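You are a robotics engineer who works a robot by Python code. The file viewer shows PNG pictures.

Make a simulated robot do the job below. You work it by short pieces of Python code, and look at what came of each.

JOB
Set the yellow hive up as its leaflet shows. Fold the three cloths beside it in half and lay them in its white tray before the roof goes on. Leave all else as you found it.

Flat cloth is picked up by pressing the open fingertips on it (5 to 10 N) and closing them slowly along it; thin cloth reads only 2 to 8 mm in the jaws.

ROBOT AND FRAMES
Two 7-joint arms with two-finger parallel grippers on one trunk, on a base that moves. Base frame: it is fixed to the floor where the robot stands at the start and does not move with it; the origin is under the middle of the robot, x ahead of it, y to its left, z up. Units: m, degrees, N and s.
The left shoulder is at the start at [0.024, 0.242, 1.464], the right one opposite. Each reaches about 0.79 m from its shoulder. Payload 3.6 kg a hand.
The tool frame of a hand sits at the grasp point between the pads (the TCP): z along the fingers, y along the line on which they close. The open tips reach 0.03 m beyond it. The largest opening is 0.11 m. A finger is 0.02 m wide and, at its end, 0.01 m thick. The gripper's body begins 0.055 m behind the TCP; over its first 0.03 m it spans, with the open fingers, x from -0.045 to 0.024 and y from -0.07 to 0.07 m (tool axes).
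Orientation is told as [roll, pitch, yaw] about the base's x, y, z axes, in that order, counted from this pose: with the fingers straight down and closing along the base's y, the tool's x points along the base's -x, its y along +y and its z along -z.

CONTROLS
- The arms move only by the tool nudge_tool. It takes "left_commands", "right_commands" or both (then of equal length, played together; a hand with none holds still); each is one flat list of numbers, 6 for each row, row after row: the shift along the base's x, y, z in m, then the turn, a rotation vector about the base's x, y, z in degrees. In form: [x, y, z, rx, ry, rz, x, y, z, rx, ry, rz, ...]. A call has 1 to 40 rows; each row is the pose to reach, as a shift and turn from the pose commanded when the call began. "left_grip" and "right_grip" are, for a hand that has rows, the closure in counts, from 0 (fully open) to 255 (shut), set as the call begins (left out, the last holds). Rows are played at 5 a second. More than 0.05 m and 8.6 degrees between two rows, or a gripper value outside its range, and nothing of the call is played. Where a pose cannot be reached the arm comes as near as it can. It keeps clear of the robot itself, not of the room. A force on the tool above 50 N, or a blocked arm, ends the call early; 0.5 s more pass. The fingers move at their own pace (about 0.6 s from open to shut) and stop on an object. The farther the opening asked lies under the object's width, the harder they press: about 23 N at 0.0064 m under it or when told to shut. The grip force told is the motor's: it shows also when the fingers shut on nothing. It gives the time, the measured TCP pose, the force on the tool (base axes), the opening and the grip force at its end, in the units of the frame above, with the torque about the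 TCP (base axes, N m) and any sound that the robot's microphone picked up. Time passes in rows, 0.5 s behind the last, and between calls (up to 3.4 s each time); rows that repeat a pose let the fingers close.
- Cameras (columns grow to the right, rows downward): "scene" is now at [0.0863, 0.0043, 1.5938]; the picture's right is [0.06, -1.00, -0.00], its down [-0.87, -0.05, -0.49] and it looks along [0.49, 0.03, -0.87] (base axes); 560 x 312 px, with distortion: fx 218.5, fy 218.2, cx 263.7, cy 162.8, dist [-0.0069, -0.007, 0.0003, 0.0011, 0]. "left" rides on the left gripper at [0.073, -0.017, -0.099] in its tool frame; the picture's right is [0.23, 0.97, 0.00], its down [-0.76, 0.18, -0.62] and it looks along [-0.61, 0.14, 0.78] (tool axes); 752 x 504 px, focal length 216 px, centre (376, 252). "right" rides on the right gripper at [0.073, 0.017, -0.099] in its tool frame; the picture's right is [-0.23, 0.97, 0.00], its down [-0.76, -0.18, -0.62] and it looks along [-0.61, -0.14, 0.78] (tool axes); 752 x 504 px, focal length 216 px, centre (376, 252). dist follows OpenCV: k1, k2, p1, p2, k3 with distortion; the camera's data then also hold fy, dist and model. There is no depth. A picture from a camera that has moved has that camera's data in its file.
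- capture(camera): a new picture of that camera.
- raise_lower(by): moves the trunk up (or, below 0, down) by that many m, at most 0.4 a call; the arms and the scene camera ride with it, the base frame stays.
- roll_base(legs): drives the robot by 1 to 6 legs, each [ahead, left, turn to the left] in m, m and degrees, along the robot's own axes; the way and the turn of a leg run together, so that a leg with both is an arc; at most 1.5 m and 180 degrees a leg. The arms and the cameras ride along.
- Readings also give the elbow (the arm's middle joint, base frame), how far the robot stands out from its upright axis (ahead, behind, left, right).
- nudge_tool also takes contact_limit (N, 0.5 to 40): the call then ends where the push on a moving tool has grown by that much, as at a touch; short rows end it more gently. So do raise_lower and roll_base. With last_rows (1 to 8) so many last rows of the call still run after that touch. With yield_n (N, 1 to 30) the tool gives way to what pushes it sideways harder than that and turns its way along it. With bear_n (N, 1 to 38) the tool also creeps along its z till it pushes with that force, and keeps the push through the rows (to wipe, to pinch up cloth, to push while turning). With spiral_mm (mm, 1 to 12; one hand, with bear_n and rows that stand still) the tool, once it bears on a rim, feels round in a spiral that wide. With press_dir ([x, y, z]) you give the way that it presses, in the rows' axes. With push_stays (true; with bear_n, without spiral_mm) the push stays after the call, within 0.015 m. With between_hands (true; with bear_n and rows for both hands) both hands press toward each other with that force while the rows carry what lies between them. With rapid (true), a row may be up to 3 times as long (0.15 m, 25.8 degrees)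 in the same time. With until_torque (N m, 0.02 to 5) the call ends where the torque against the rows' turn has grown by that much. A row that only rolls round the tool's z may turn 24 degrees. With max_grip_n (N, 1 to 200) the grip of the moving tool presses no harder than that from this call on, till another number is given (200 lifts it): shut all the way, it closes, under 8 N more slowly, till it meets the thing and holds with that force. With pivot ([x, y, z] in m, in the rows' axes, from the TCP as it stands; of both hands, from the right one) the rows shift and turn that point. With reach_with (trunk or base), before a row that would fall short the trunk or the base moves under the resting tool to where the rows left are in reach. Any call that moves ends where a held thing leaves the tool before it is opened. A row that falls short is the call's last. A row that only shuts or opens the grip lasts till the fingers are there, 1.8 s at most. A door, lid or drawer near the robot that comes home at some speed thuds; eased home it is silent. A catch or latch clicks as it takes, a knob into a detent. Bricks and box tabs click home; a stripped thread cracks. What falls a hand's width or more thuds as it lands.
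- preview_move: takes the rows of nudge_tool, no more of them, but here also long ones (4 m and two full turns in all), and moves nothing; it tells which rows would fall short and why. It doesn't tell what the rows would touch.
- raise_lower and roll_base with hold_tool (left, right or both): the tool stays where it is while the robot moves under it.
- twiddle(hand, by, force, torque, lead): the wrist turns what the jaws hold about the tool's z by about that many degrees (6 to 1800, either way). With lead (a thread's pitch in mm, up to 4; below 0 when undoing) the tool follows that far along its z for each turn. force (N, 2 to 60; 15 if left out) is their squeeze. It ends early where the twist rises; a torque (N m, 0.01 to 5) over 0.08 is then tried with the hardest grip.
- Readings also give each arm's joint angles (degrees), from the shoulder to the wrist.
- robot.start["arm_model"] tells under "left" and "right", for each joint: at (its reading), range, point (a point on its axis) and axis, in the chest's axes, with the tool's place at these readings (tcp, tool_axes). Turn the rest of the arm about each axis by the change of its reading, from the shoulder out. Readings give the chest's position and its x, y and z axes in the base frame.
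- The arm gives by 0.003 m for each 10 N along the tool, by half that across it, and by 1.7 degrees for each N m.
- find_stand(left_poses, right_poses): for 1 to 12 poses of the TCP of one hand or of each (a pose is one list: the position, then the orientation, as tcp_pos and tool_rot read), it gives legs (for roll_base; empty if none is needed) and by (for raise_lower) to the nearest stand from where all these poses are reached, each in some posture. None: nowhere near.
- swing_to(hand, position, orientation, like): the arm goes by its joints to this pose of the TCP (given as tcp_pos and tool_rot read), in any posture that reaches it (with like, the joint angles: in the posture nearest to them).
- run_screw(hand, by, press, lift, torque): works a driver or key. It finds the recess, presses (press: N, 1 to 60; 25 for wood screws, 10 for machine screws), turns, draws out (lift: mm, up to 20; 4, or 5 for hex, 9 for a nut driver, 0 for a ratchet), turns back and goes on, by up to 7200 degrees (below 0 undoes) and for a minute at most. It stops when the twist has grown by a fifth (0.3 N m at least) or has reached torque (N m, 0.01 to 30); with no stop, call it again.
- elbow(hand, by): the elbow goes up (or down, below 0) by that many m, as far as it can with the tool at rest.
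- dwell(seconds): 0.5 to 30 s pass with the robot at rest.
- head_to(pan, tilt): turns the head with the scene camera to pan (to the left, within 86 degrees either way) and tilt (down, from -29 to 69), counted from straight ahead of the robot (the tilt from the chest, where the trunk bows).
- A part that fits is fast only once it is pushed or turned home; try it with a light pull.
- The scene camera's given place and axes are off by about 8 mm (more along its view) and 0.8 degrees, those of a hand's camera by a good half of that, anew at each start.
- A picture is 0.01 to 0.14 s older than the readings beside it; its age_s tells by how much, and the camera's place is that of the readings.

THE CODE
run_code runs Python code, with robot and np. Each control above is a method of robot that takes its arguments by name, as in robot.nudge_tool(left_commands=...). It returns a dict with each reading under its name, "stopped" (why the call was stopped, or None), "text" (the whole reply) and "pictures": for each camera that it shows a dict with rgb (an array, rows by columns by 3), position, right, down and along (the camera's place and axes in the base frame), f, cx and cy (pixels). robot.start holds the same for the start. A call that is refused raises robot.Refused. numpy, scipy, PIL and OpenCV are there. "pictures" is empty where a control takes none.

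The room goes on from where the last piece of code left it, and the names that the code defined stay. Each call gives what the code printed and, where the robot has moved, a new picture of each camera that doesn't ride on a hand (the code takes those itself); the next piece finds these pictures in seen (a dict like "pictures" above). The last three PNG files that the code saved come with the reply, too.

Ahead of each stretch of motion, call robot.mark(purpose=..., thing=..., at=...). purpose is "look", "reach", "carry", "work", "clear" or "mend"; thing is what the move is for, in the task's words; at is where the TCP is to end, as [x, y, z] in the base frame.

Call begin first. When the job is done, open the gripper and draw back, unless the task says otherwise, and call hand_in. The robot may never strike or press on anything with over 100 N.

Request:
begin()

```text
The code runs in /workdir/runs/start0.
time_s: 0.0
left_tcp_pos: [0.3457, -0.0239, 1.0994]
left_tool_rot: [-0.2, 0.0, -0.1]
left_contact_force: [0.0, 0.0, 0.0]
left_moment: [0.0, 0.0, 0.0]
left_gripper_width: 0.11
left_grip_force: 0.1
left_joint angles: [33.9, 0.4, -57.1, 94.1, 86.2, -143.2, 119.8]
left_elbow: [0.2079, 0.2189, 1.212]
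right_tcp_pos: [0.335, -0.3332, 1.0696]
right_tool_rot: [0.2, 0.3, 0.3]
right_contact_force: [0.0, 0.0, 0.0]
right_moment: [0.0, 0.0, 0.0]
right_gripper_width: 0.11
right_grip_force: 0.0
right_joint angles: [2.0, 23.3, 0.2, 112.0, 146.6, 146.3, 130.1]
right_elbow: [0.0601, -0.3651, 1.178]
trunk travel left (down, up): [-0.577, 0.186]
robot x, y, heading: [-0.0027, -0.0012, -0.0]
stands out: [0.41, 0.27, 0.31, 0.43]
chest position: [0.0041, -0.0001, 1.4639]
chest axes: [[0.9999, 0.0, -0.0103], [0.0, 1.0, 0.0001], [0.0103, -0.0001, 0.9999]]
head pan, tilt: [3.6, 60.4]
at 0 s; pictures: scene
```

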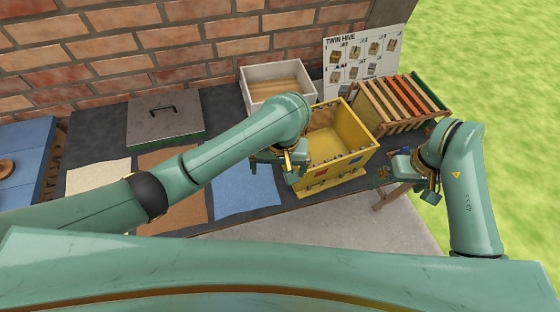

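```python
from PIL import Image
import cv2, json
print({k:(v if k not in('pictures',) else list(v)) for k,v in robot.start.items()})
def save(p,name,s=1):
    im=Image.fromarray(p['rgb'])
    if s!=1: im=im.resize((int(im.width*s),int(im.height*s)),Image.LANCZOS)
    im.save(name)
P={}
for c in ['scene','left','right']:
    r=robot.capture(camera=c)
    print(r.keys())
    P[c]=r['pictures'][c]
    print({k:v for k,v in P[c].items() if k!='rgb'})
save(P['scene'],'s.png',3);save(P['left'],'l.png',2);save(P['right'],'r.png',2)
```

```text
{'stopped': None, 'text': 'time_s: 0.0\nleft_tcp_pos: [0.3457, -0.0239, 1.0994]\nleft_tool_rot: [-0.2, 0.0, -0.1]\nleft_contact_force: [0.0, 0.0, 0.0]\nleft_moment: [0.0, 0.0, 0.0]\nleft_gripper_width: 0.11\nleft_grip_force: 0.1\nleft_joint angles: [33.9, 0.4, -57.1, 94.1, 86.2, -143.2, 119.8]\nleft_elbow: [0.2079, 0.2189, 1.212]\nright_tcp_pos: [0.335, -0.3332, 1.0696]\nright_tool_rot: [0.2, 0.3, 0.3]\nright_contact_force: [0.0, 0.0, 0.0]\nright_moment: [0.0, 0.0, 0.0]\nright_gripper_width: 0.11\nright_grip_force: 0.0\nright_joint angles: [2.0, 23.3, 0.2, 112.0, 146.6, 146.3, 130.1]\nright_elbow: [0.0601, -0.3651, 1.178]\ntrunk travel left (down, up): [-0.577, 0.186]\nrobot x, y, heading: [-0.0027, -0.0012, -0.0]\nstands out: [0.41, 0.27, 0.31, 0.43]\nchest position: [0.0041, -0.0001, 1.4639]\nchest axes: [[0.9999, 0.0, -0.0103], [0.0, 1.0, 0.0001], [0.0103, -0.0001, 0.9999]]\nhead pan, tilt: [3.6, 60.4]', 'time_s': 0.0, 'left_tcp_pos': [0.3457, -0.0239, 1.0994], 'left_tool_rot': [-0.2, 0.0, -0.1], 'left_contact_force': [0.0, 0.0, 0.0], 'left_moment': [0.0, 0.0, 0.0], 'left_gripper_width': 0.11, 'left_grip_force': 0.1, 'left_joint angles': [33.9, 0.4, -57.1, 94.1, 86.2, -143.2, 119.8], 'left_elbow': [0.2079, 0.2189, 1.212], 'right_tcp_pos':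 [0.335, -0.3332, 1.0696], 'right_tool_rot': [0.2, 0.3, 0.3], 'right_contact_force': [0.0, 0.0, 0.0], 'right_moment': [0.0, 0.0, 0.0], 'right_gripper_width': 0.11, 'right_grip_force': 0.0, 'right_joint angles': [2.0, 23.3, 0.2, 112.0, 146.6, 146.3, 130.1], 'right_elbow': [0.0601, -0.3651, 1.178], 'trunk travel left (down, up)': [-0.577, 0.186], 'robot x, y, heading': [-0.0027, -0.0012, -0.0], 'stands out': [0.41, 0.27, 0.31, 0.43], 'chest position': [0.0041, -0.0001, 1.4639], 'chest axes': [[0.9999, 0.0, -0.0103], [0.0, 1.0, 0.0001], [0.0103, -0.0001, 0.9999]], 'head pan, tilt': [3.6, 60.4], 'pictures': ['scene', 'right', 'left'], 'arm_model': {'left': {'at': [33.92, 0.41, -57.09, 94.08, 86.24, -143.18, 119.82], 'range': [[-66.0, 170.0], [-23.0, 147.0], [-147.0, 147.0], [2.0, 144.0], [-164.0, 164.0], [-164.0, 164.0], [-172.0, 172.0]], 'point': [[0.0196, 0.1739, 0.0002], [0.0196, 0.2419, 0.0002], [0.0718, 0.2426, -0.0774], [0.207, 0.2196, -0.2499], [0.2623, 0.1409, -0.2405], [0.3432, -0.0232, -0.1707], [0.3437, -0.0234, -0.2257]], 'axis': [[0.0, -1.0, 0.0001], [0.8296, 0.0001, 0.5583], [-0.5583, -0.0071, 0.8296], [-0.6943, -0.5433, -0.472], [-0.4132, 0.8379, -0.3567], [-0.7552, 0.4337, 0.4914], [-0.0098, 0.0031, 0.9999]], 'slides': [False, False, False, False, False, False, False], 'tcp': [0.345, -0.0238, -0.3607], 'tool_axes': [[-1.0, 0.0022, -0.0098], [0.0022, 1.0, -0.003], [0.0098, -0.0031, -0.9999]]}, 'right': {'at': [2.0, 23.27, 0.16, 112.05, 146.65, 146.27, 130.09], 'range': [[-66.0, 170.0], [-23.0, 147.0], [-147.0, 147.0], [2.0, 144.0], [-164.0, 164.0], [-164.0, 164.0], [-172.0, 172.0]], 'point': [[0.0196, -0.1735, 0.0003], [0.0196, -0.2415, 0.0003], [0.0226, -0.2785, -0.0856], [0.0588, -0.3649, -0.2851], [0.1549, -0.3622, -0.2746], [0.3339, -0.3336, -0.2005], [0.3341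, -0.3334, -0.2555]], 'axis': [[0.0, -1.0, 0.0001], [-0.9994, 0.0, -0.0353], [0.0324, -0.3951, -0.9181], [-0.0168, -0.9186, 0.3948], [0.9141, 0.1459, 0.3784], [0.6623, 0.5626, -0.4949], [0.0048, 0.0038, -1.0]], 'slides': [False, False, False, False, False, False, False], 'tcp': [0.3348, -0.3329, -0.3905], 'tool_axes': [[-1.0, -0.0047, -0.0048], [-0.0047, 1.0, 0.0037], [0.0048, 0.0038, -1.0]]}}}
dict_keys(['stopped', 'text', 'taken', 'pictures'])
{'position': array([0.0863, 0.0043, 1.5938]), 'right': array([ 6.28e-02, -9.98e-01, -1.00e-04]), 'down': array([-0.868 , -0.0545, -0.4936]), 'along': array([ 0.4927,  0.0311, -0.8697]), 'f': 218.5, 'cx': 263.7, 'cy': 162.8, 'fy': 218.2, 'dist': array([-0.0069, -0.007 ,  0.0003,  0.0011,  0.    ]), 'model': 'radial', 'age_s': 0.039}
dict_keys(['stopped', 'text', 'taken', 'pictures'])
{'position': array([ 0.2722, -0.0397,  1.1977]), 'right': array([-0.2251,  0.9743, -0.0023]), 'down': array([0.7625, 0.1776, 0.6221]), 'along': array([ 0.6066,  0.1383, -0.7829]), 'f': 216.1, 'cx': 376.0, 'cy': 252.0, 'age_s': 0.037}
dict_keys(['stopped', 'text', 'taken', 'pictures'])
{'position': array([ 0.262 , -0.3161,  1.1693]), 'right': array([0.2226, 0.9749, 0.0027]), 'down': array([ 0.7661, -0.1766,  0.6179]), 'along': array([ 0.6029, -0.1354, -0.7862]), 'f': 216.1, 'cx': 376.0, 'cy': 252.0, 'age_s': 0.023}
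at 0 s; pictures: s.png, l.png, r.png
```

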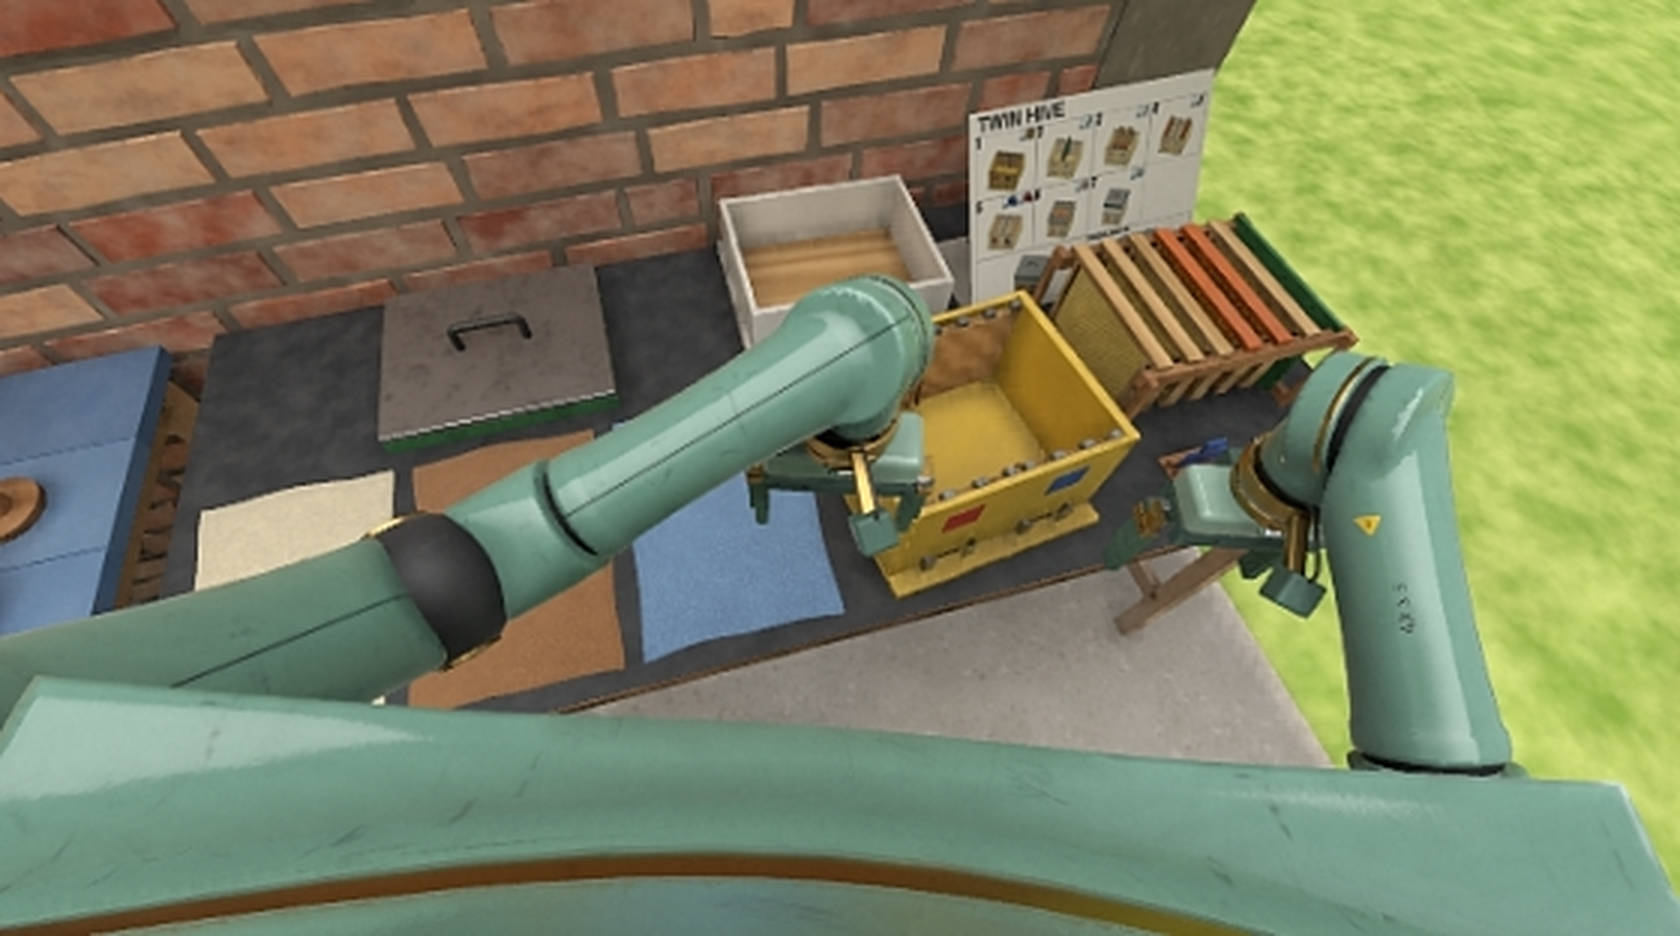

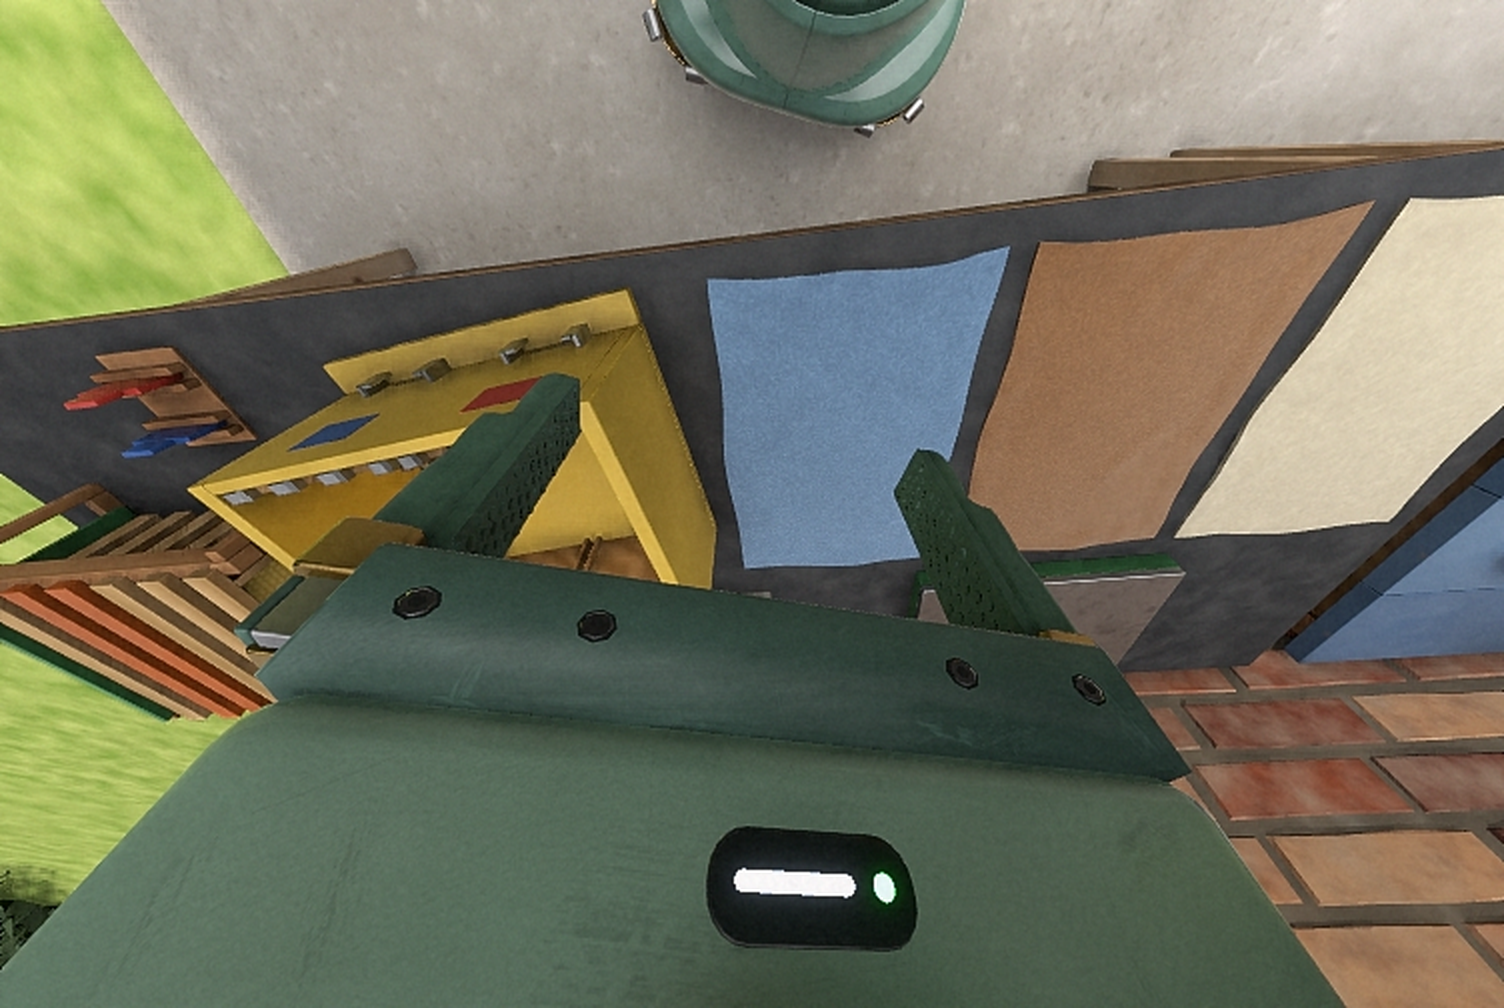

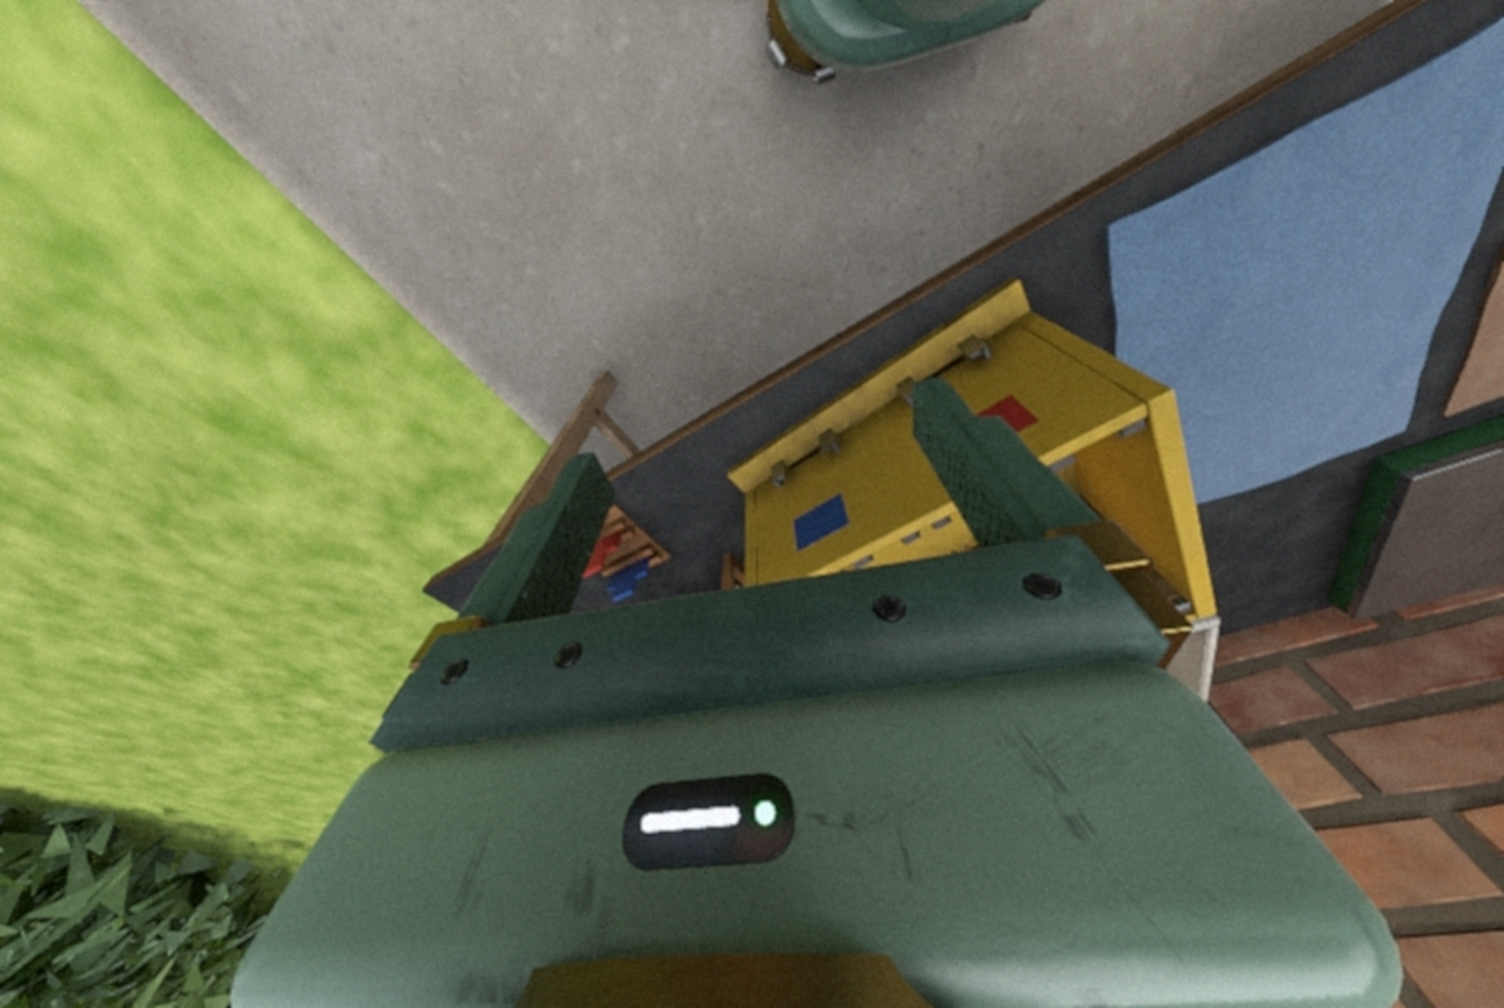

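```python
def crop(p,box,name,s=6,rot=False):
    im=Image.fromarray(p['rgb']).crop(box)
    im=im.resize((int(im.width*s),int(im.height*s)),Image.BICUBIC)
    if rot: im=im.rotate(180)
    im.save(name)
def ray(p,u,v):
    if 'dist' in p and p.get('dist') is not None:
        K=np.array([[p['f'],0,p['cx']],[0,p.get('fy',p['f']),p['cy']],[0,0,1]])
        x,y=cv2.undistortPoints(np.array([[[u,v]]],float),K,np.array(p['dist'],float))[0,0]
    else:
        x,y=(u-p['cx'])/p['f'],(v-p['cy'])/p['f']
    d=np.array(p['along'])+x*np.array(p['right'])+y*np.array(p['down'])
    return np.array(p['position']),d/np.linalg.norm(d)
def onz(p,u,v,z):
    o,d=ray(p,u,v); return o+d*(z-o[2])/d[2]
def tri(*obs):
    A=np.zeros((3,3));b=np.zeros(3);R=[]
    for p,u,v in obs:
        o,d=ray(p,u,v);M=np.eye(3)-np.outer(d,d);A+=M;b+=M@o;R.append((o,M))
    X=np.linalg.solve(A,b)
    return X,[round(float(np.linalg.norm(M@(X-o))),4) for o,M in R]
def proj(p,X):
    X=np.atleast_2d(X)-np.array(p['position'])
    c=np.stack([X@np.array(p['right']),X@np.array(p['down']),X@np.array(p['along'])],1)
    x=c[:,0]/c[:,2];y=c[:,1]/c[:,2]
    if p.get('dist') is not None:
        k1,k2,p1,p2,k3=p['dist'];r2=x*x+y*y;q=1+k1*r2+k2*r2**2+k3*r2**3
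        x,y=x*q+2*p1*x*y+p2*(r2+2*x*x),y*q+p1*(r2+2*y*y)+2*p2*x*y
    return np.stack([p['cx']+p['f']*x,p['cy']+p.get('fy',p['f'])*y],1)
np.set_printoptions(precision=4,suppress=True)
S,L,R_=P['scene'],P['left'],P['right']
print('blue near right',tri((S,844/3,611/3),(L,708/2,280/2),(R_,1109/2,224/2)))
print('blue near left',tri((S,645/3,661/3),(L,1010/2,247/2)))
print('board left',tri((S,897/3,596/3),(L,629/2,290/2),(R_,1019/2,280/2)))
print('board right',tri((S,1099/3,517/3),(L,324/2,363/2),(R_,728/2,474/2)))
print('hive top fr',tri((S,1139/3,435/3),(L,189/2,489/2)))
print('hive top fl',tri((R_,1172/2,390/2),(L,585/2,402/2)))
crop(S,(310,15,460,130),'a.png',10)
# average several frames
ims=[robot.capture(camera='scene')['pictures']['scene']['rgb'].astype(float) for i in range(6)]
Sa=dict(S);Sa['rgb']=np.mean(ims,0).astype(np.uint8)
crop(Sa,(315,20,410,105),'b.png',14)
```

```text
blue near right (array([ 0.3637, -0.0535,  0.7761]), [0.0102, 0.0067, 0.0052])
blue near left (array([0.2858, 0.1968, 0.7658]), [0.0087, 0.0087])
board left (array([ 0.3854, -0.1201,  0.786 ]), [0.0092, 0.0058, 0.0043])
board right (array([ 0.5093, -0.3934,  0.799 ]), [0.0101, 0.0046, 0.0067])
hive top fr (array([ 0.5336, -0.3721,  0.964 ]), [0.0054, 0.0054])
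hive top fl (array([ 0.4084, -0.1146,  0.9479]), [0.0017, 0.0017])
at 0 s; pictures: a.png, b.png
```

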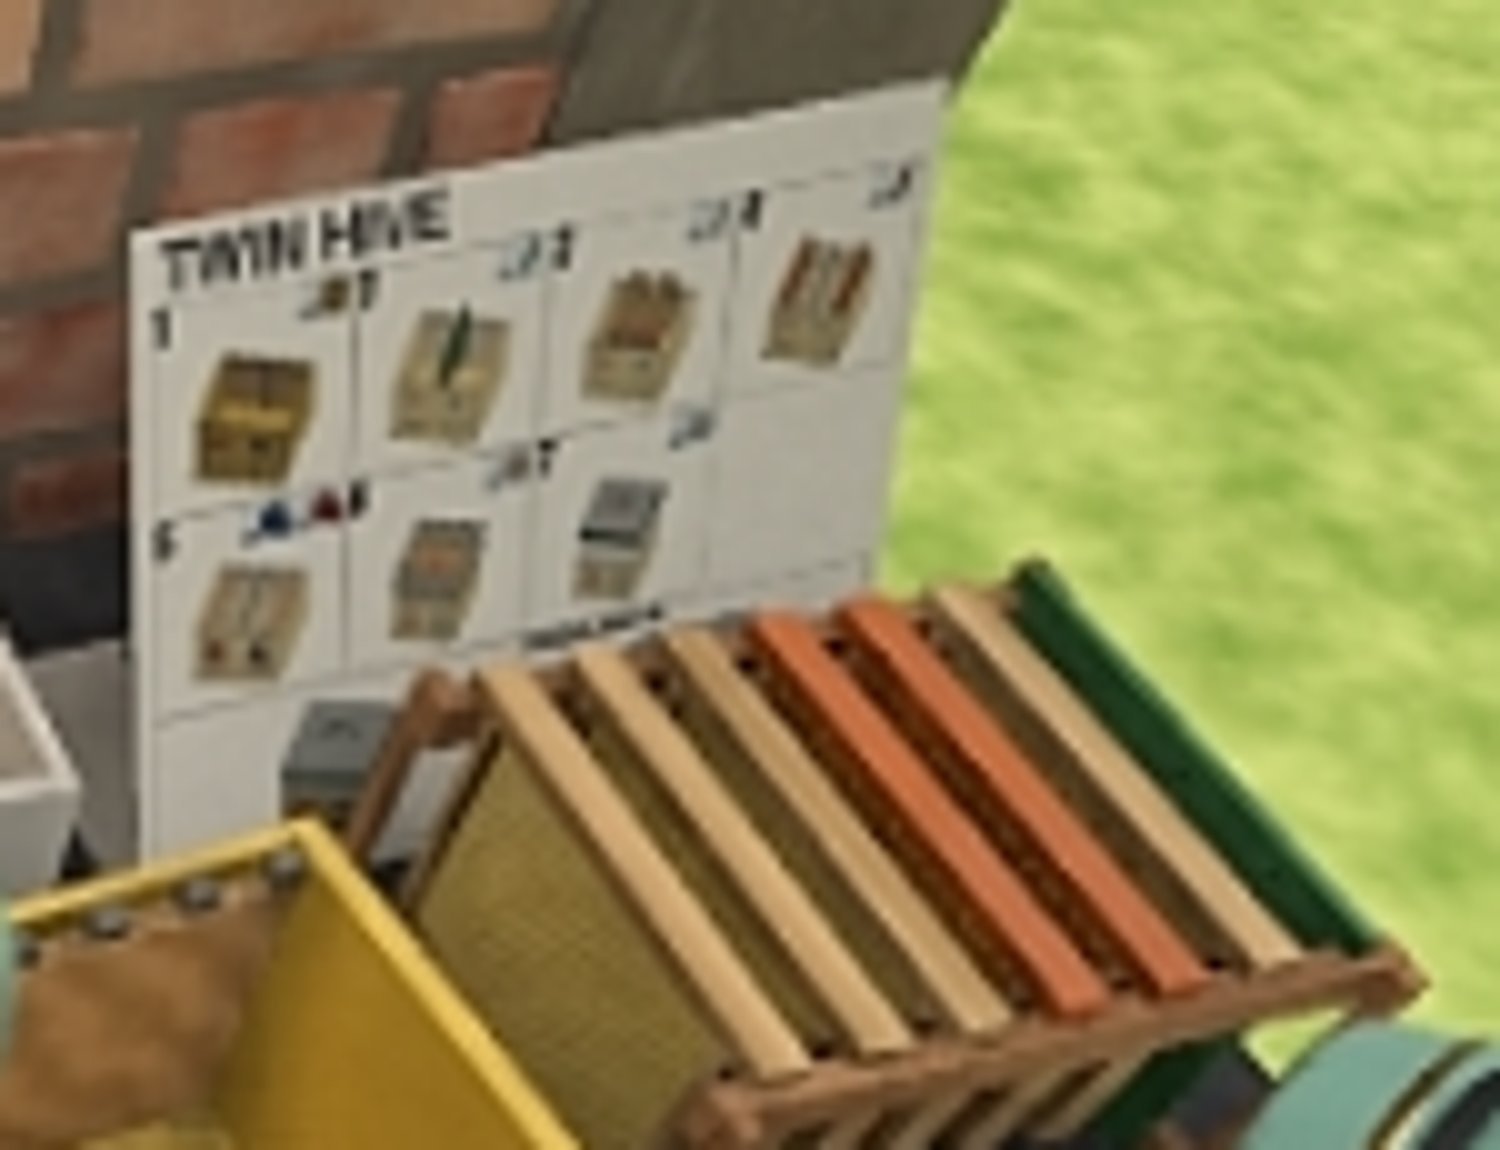

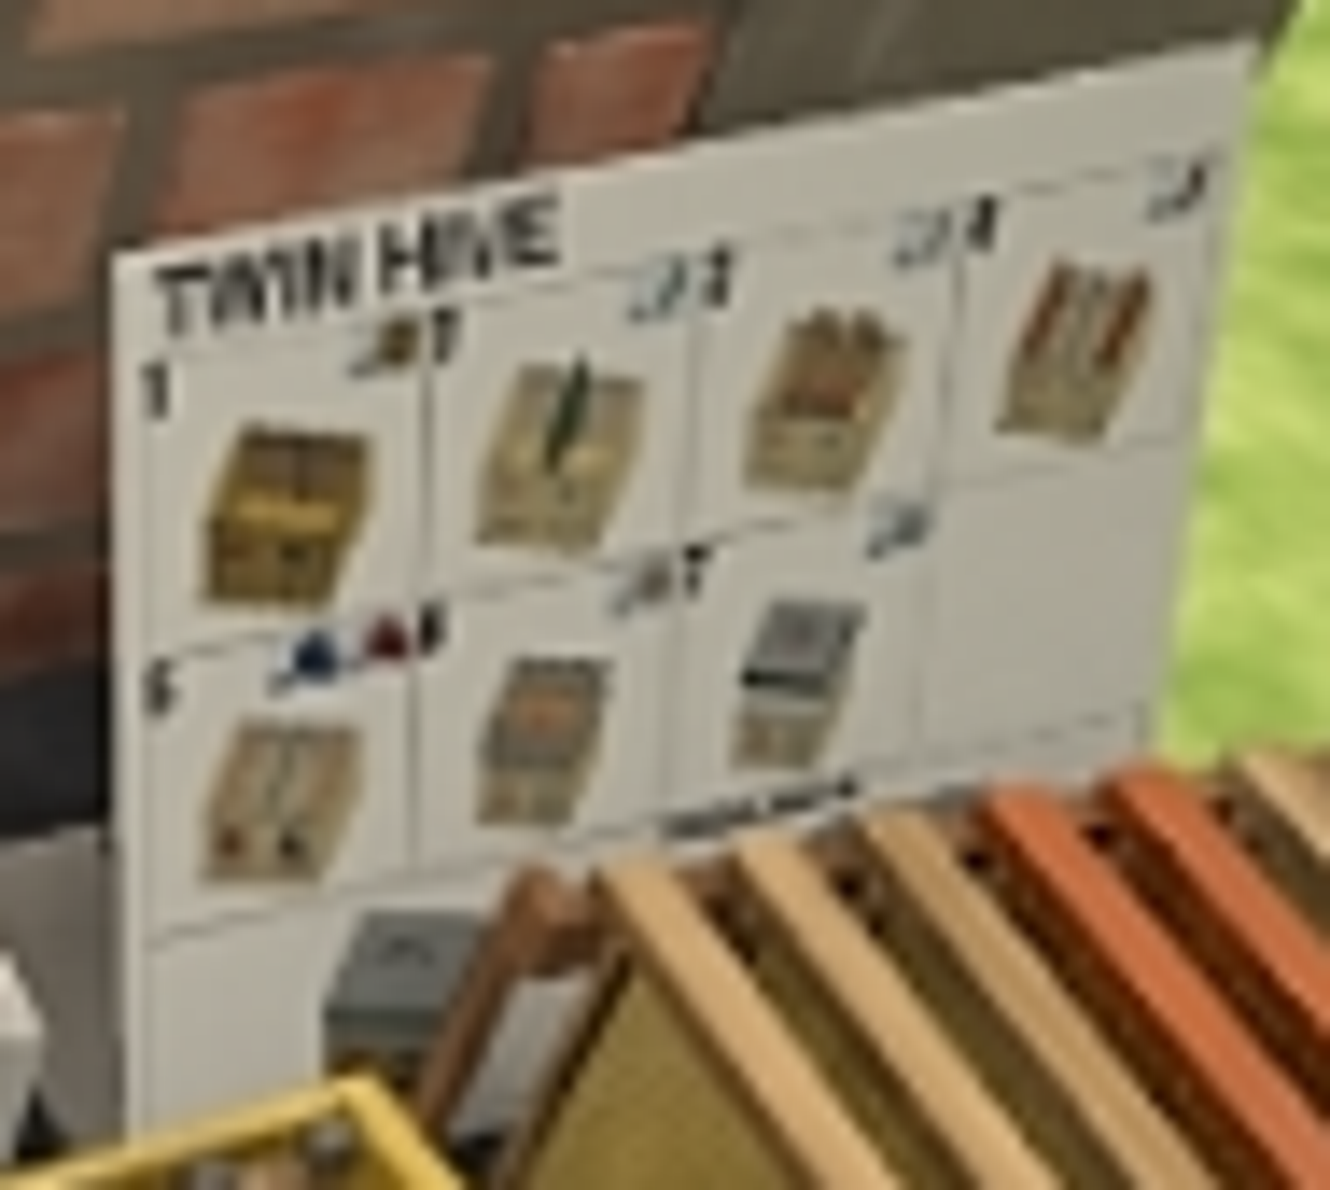

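```python
from PIL import ImageDraw
def ortho(p,z,x0,x1,y0,y1,res=0.001,name=None,grid=0.1,Rm=None,O=None):
    # image up = +x, left = +y (optionally in local frame Rm,O)
    xs=np.arange(x1,x0,-res);ys=np.arange(y1,y0,-res)
    X,Y=np.meshgrid(xs,ys,indexing='ij')
    pts=np.stack([X.ravel(),Y.ravel(),np.full(X.size,z)],1)
    if Rm is not None: pts=pts@Rm.T+O
    uv=proj(p,pts).reshape(X.shape+(2,)).astype(np.float32)
    beh=((pts-np.array(p['position']))@np.array(p['along'])<0.02).reshape(X.shape)
    uv[beh]=-10
    out=cv2.remap(p['rgb'],uv[...,0],uv[...,1],cv2.INTER_CUBIC)
    im=Image.fromarray(out);d=ImageDraw.Draw(im)
    if grid:
        for x in np.arange(np.ceil(x0/grid)*grid,x1,grid):
            r=(x1-x)/res;d.line([(0,r),(im.width,r)],fill=(0,255,255),width=1);d.text((2,r+1),'%.2f'%x,fill=(255,0,255))
        for y in np.arange(np.ceil(y0/grid)*grid,y1,grid):
            c=(y1-y)/res;d.line([(c,0),(c,im.height)],fill=(0,255,255),width=1);d.text((c+2,2),'%.2f'%y,fill=(255,0,255))
    if name: im.save(name)
    return im
ortho(Sa,0.77,-0.1,1.3,-1.0,1.1,0.0013,'a.png')
ortho(L,0.77,-0.1,1.3,-1.0,1.1,0.0013,'b.png')
for n,u,v,z in [('rack fl',1143/3,375/3,.96),('rack fr',1355/3,337/3,.96),('rack br',1240/3,215/3,.96),('rack bl',1075/3,247/3,.96),('hive br',1022/3,291/3,.955),('hive fr',1139/3,435/3,.955),('leaf bl',968/3,305/3,.78)]:
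    print(n,onz(S,u,v,z))
for z in [1.0,1.1,1.2]:
    print(z,onz(S,968/3,113/3,z),onz(S,1215/3,68/3,z))
```

```text
rack fl [ 0.6337 -0.3965  0.96  ]
rack fr [ 0.7161 -0.6854  0.96  ]
rack br [ 0.9485 -0.6015  0.96  ]
rack bl [ 0.8617 -0.3476  0.96  ]
hive br [ 0.775  -0.2653  0.955 ]
hive fr [ 0.5462 -0.3766  0.955 ]
leaf bl [ 0.9243 -0.2438  0.78  ]
1.0 [ 1.1099 -0.206   1.    ] [ 1.2716 -0.6272  1.    ]
1.1 [ 0.9375 -0.1706  1.1   ] [ 1.072  -0.5208  1.1   ]
1.2 [ 0.7652 -0.1352  1.2   ] [ 0.8724 -0.4145  1.2   ]
at 0 s; pictures: a.png, b.png
```

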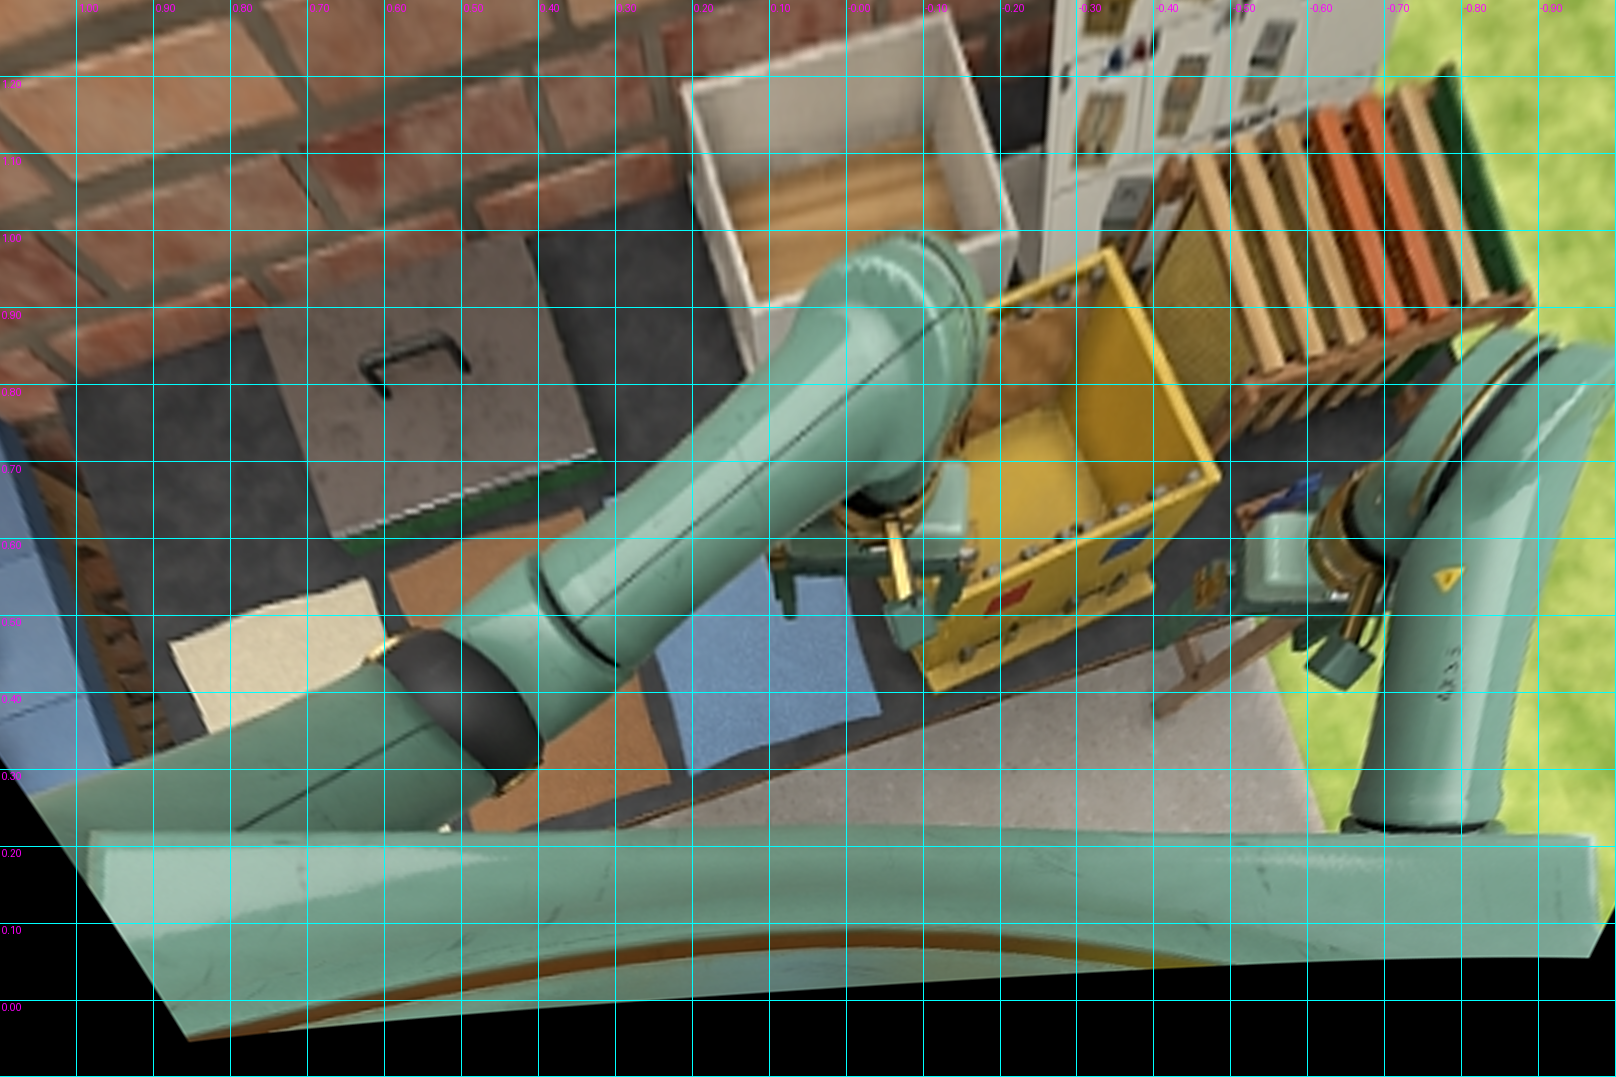

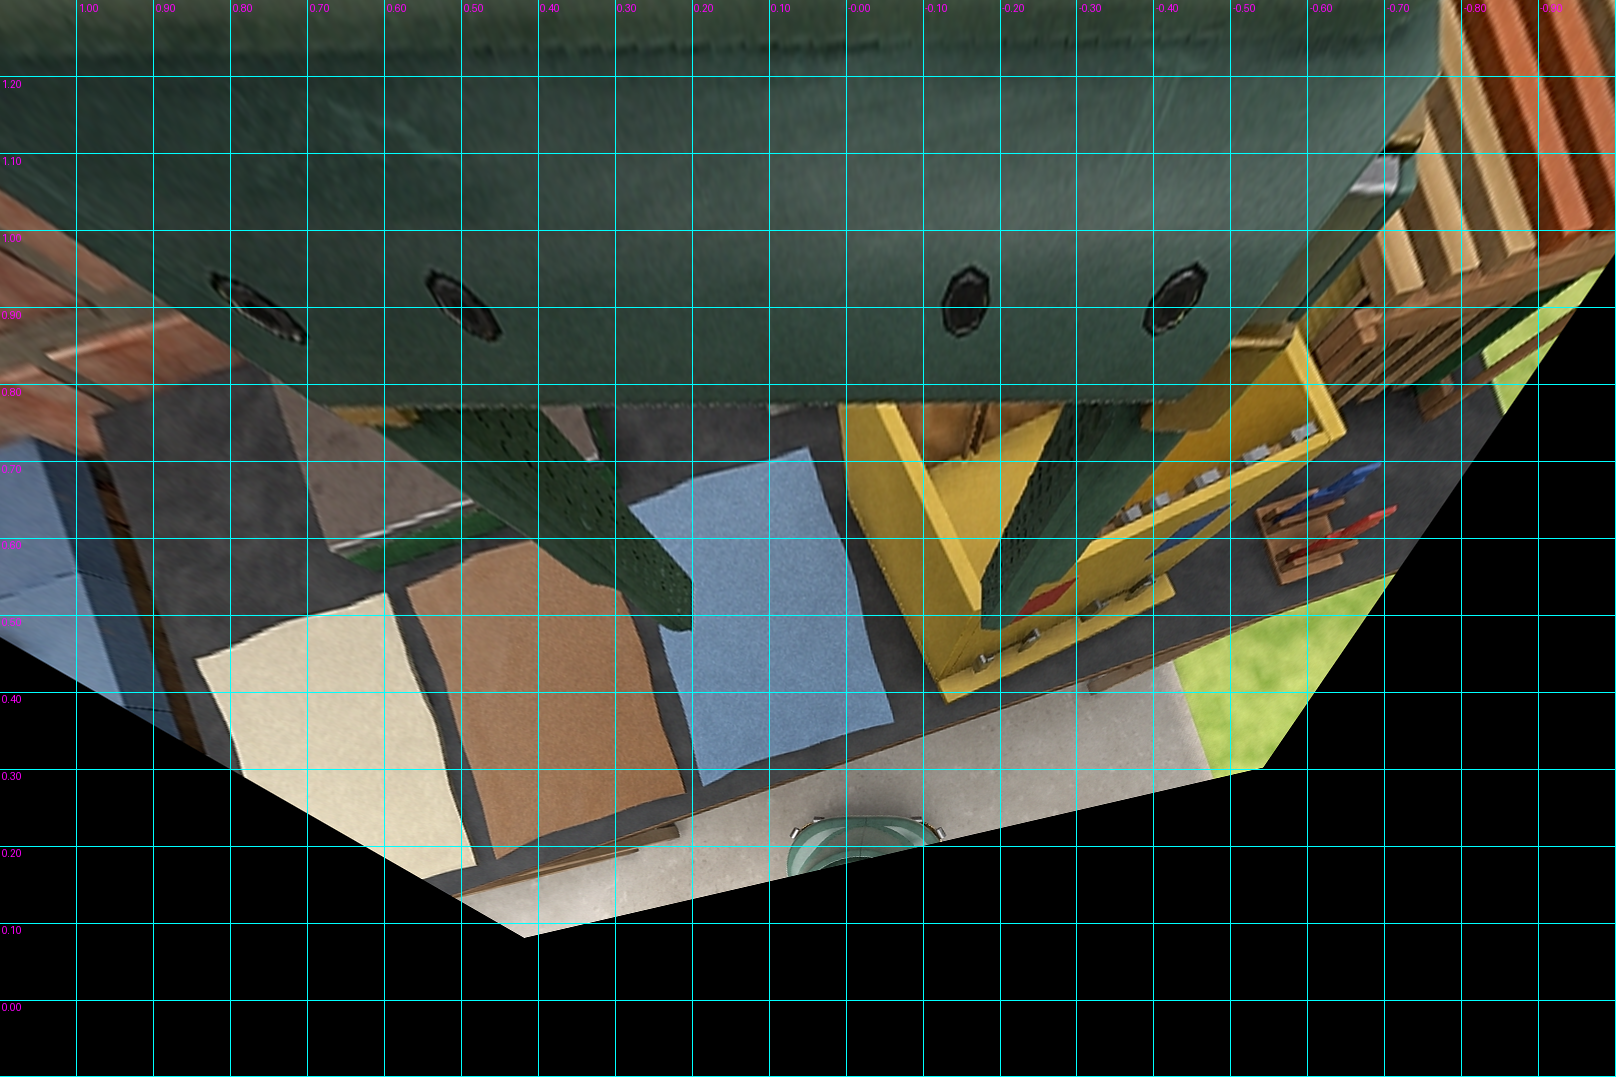

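```python
from scipy.spatial.transform import Rotation as Rot, Slerp
R0=np.diag([-1.,1,-1])
def RM(rpy): return Rot.from_euler('xyz',rpy,degrees=True).as_matrix()@R0
def RPY(M): return Rot.from_matrix(M@R0.T).as_euler('xyz',degrees=True)
def Rz(a): return Rot.from_euler('z',a,degrees=True).as_matrix()
TA=19.0
def T(u,v,z): return Rz(TA)@np.array([u,v,z])
def Ti(p): return Rz(TA).T@np.array(p)
for n,p in [('rack fl',[0.6337,-0.3965,.96]),('rack br',[0.9485,-0.6015,.96]),('tray fl',onz(S,752/3,313/3,.89)),('tray fr',onz(S,953/3,280/3,.89)),('tray br',onz(S,899/3,176/3,.89)),('tray bl',onz(S,719/3,200/3,.89)),('tray bot l',onz(S,745/3,352/3,.77)),('roof h',onz(S,490/3,320/3,.85))]:
    print(n,Ti(p))
def fs(**k):
    try:
        r=robot.find_stand(**k); print(r['text'] if r else r)
    except Exception as e: print('E',e)
fs(right_poses=[[*T(.6,-.62,.97),0,0,19],[*T(.6,-.87,.97),0,0,19],[*T(.6,-.87,1.17),0,0,19],[*T(.5,-.28,.97),0,0,26],[*T(.5,-.28,1.17),0,0,26]])
fs(right_poses=[[*T(.8,-.42,.9),0,0,19]],left_poses=[[*T(.8,-.14,.9),0,0,19]])
fs(right_poses=[[*T(.8,-.42,.9),0,-30,19]],left_poses=[[*T(.8,-.14,.9),0,-30,19]])
fs(right_poses=[[*T(.7,.2,.79),0,0,19]],left_poses=[[*T(.7,.45,.79),0,0,19]])
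```

```text
rack fl [ 0.4701 -0.5812  0.96  ]
rack br [ 0.701  -0.8775  0.96  ]
tray fl [ 0.7672 -0.1532  0.89  ]
tray fr [ 0.7524 -0.4615  0.89  ]
tray br [ 1.0086 -0.4687  0.89  ]
tray bl [ 1.0286 -0.1607  0.89  ]
tray bot l [ 0.8023 -0.1436  0.77  ]
roof h [0.8998 0.2306 0.85  ]
legs: [[0.225, -0.375, 0.0], [0.0, 0.0, 30.0]]
by: -0.2
legs: None
by: None
legs: [[0.225, 0.0, 0.0]]
by: -0.3
legs: [[0.075, 0.375, 0.0], [0.0, 0.0, 15.0]]
by: -0.3
at 0 s; pictures: scene
```

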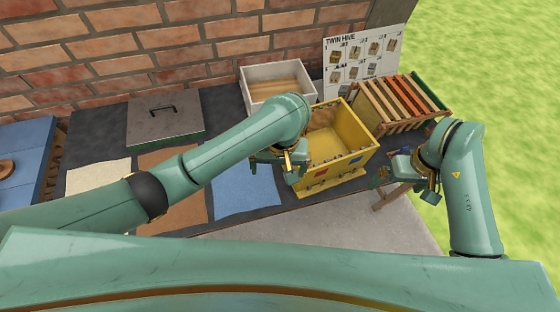

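```python
ST={'r':robot.start}
def upd(r,show=True):
    ST['r']={**ST['r'],**{k:v for k,v in r.items() if k not in('pictures',)}}
    if show:
        print('stopped:',r.get('stopped'))
        print('\n'.join(l for l in r['text'].split('\n') if not any(k in l for k in ['chest axes','head pan','joint angles'])))
    return r
def drive(u,v,hd,show=True,**k):
    x,y,h=ST['r']['robot x, y, heading']
    d=Rz(h).T@(T(u,v,0)-np.array([x,y,0]));th=np.radians(hd-h)
    if abs(th)>1e-4:
        V=np.array([[np.sin(th)/th,-(1-np.cos(th))/th],[(1-np.cos(th))/th,np.sin(th)/th]])
        a,l=np.linalg.solve(V,d[:2])
    else: a,l=d[:2]
    return upd(robot.roll_base(legs=[[float(a),float(l),float(hd-h)]],**k),show)
def cap(c,n=1):
    ps=[robot.capture(camera=c)['pictures'][c] for i in range(n)]
    p=dict(ps[-1]); p['rgb']=np.mean([q['rgb'].astype(float) for q in ps],0).round().astype(np.uint8)
    return p
robot.mark(purpose='reach',thing='stand at the yellow hive and the frame rack',at=[0.64,-0.55,1.07])
drive(0.08,-0.41,21)
S1,L1,R1=cap('scene',4),cap('left',2),cap('right',4)
save(S1,'s.png',3);crop(L1,(0,0,752,400),'l.png',2,True);crop(R1,(0,0,752,400),'r.png',2,True)
```

```text
stopped: None
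time_s: 3.1
left_tcp_pos: [0.5467, -0.2569, 1.099]
left_tool_rot: [-0.1, 0.1, 21.7]
left_contact_force: [0.0, 0.1, 0.3]
left_moment: [-0.02, 0.0, 0.01]
left_gripper_width: 0.11
left_grip_force: 0.1
left_elbow: [0.3291, -0.0809, 1.2119]
right_tcp_pos: [0.6521, -0.5473, 1.0694]
right_tool_rot: [0.3, 0.4, 22.1]
right_contact_force: [0.1, -0.2, -0.1]
right_moment: [0.01, 0.02, 0.01]
right_gripper_width: 0.11
right_grip_force: 0.1
right_elbow: [0.4089, -0.679, 1.1779]
trunk travel left (down, up): [-0.577, 0.186]
robot x, y, heading: [0.2189, -0.3579, 21.9]
stands out: [0.41, 0.27, 0.31, 0.43]
chest position: [0.2212, -0.3617, 1.464]
at 3 s; pictures: scene, s.png, l.png, r.png
```

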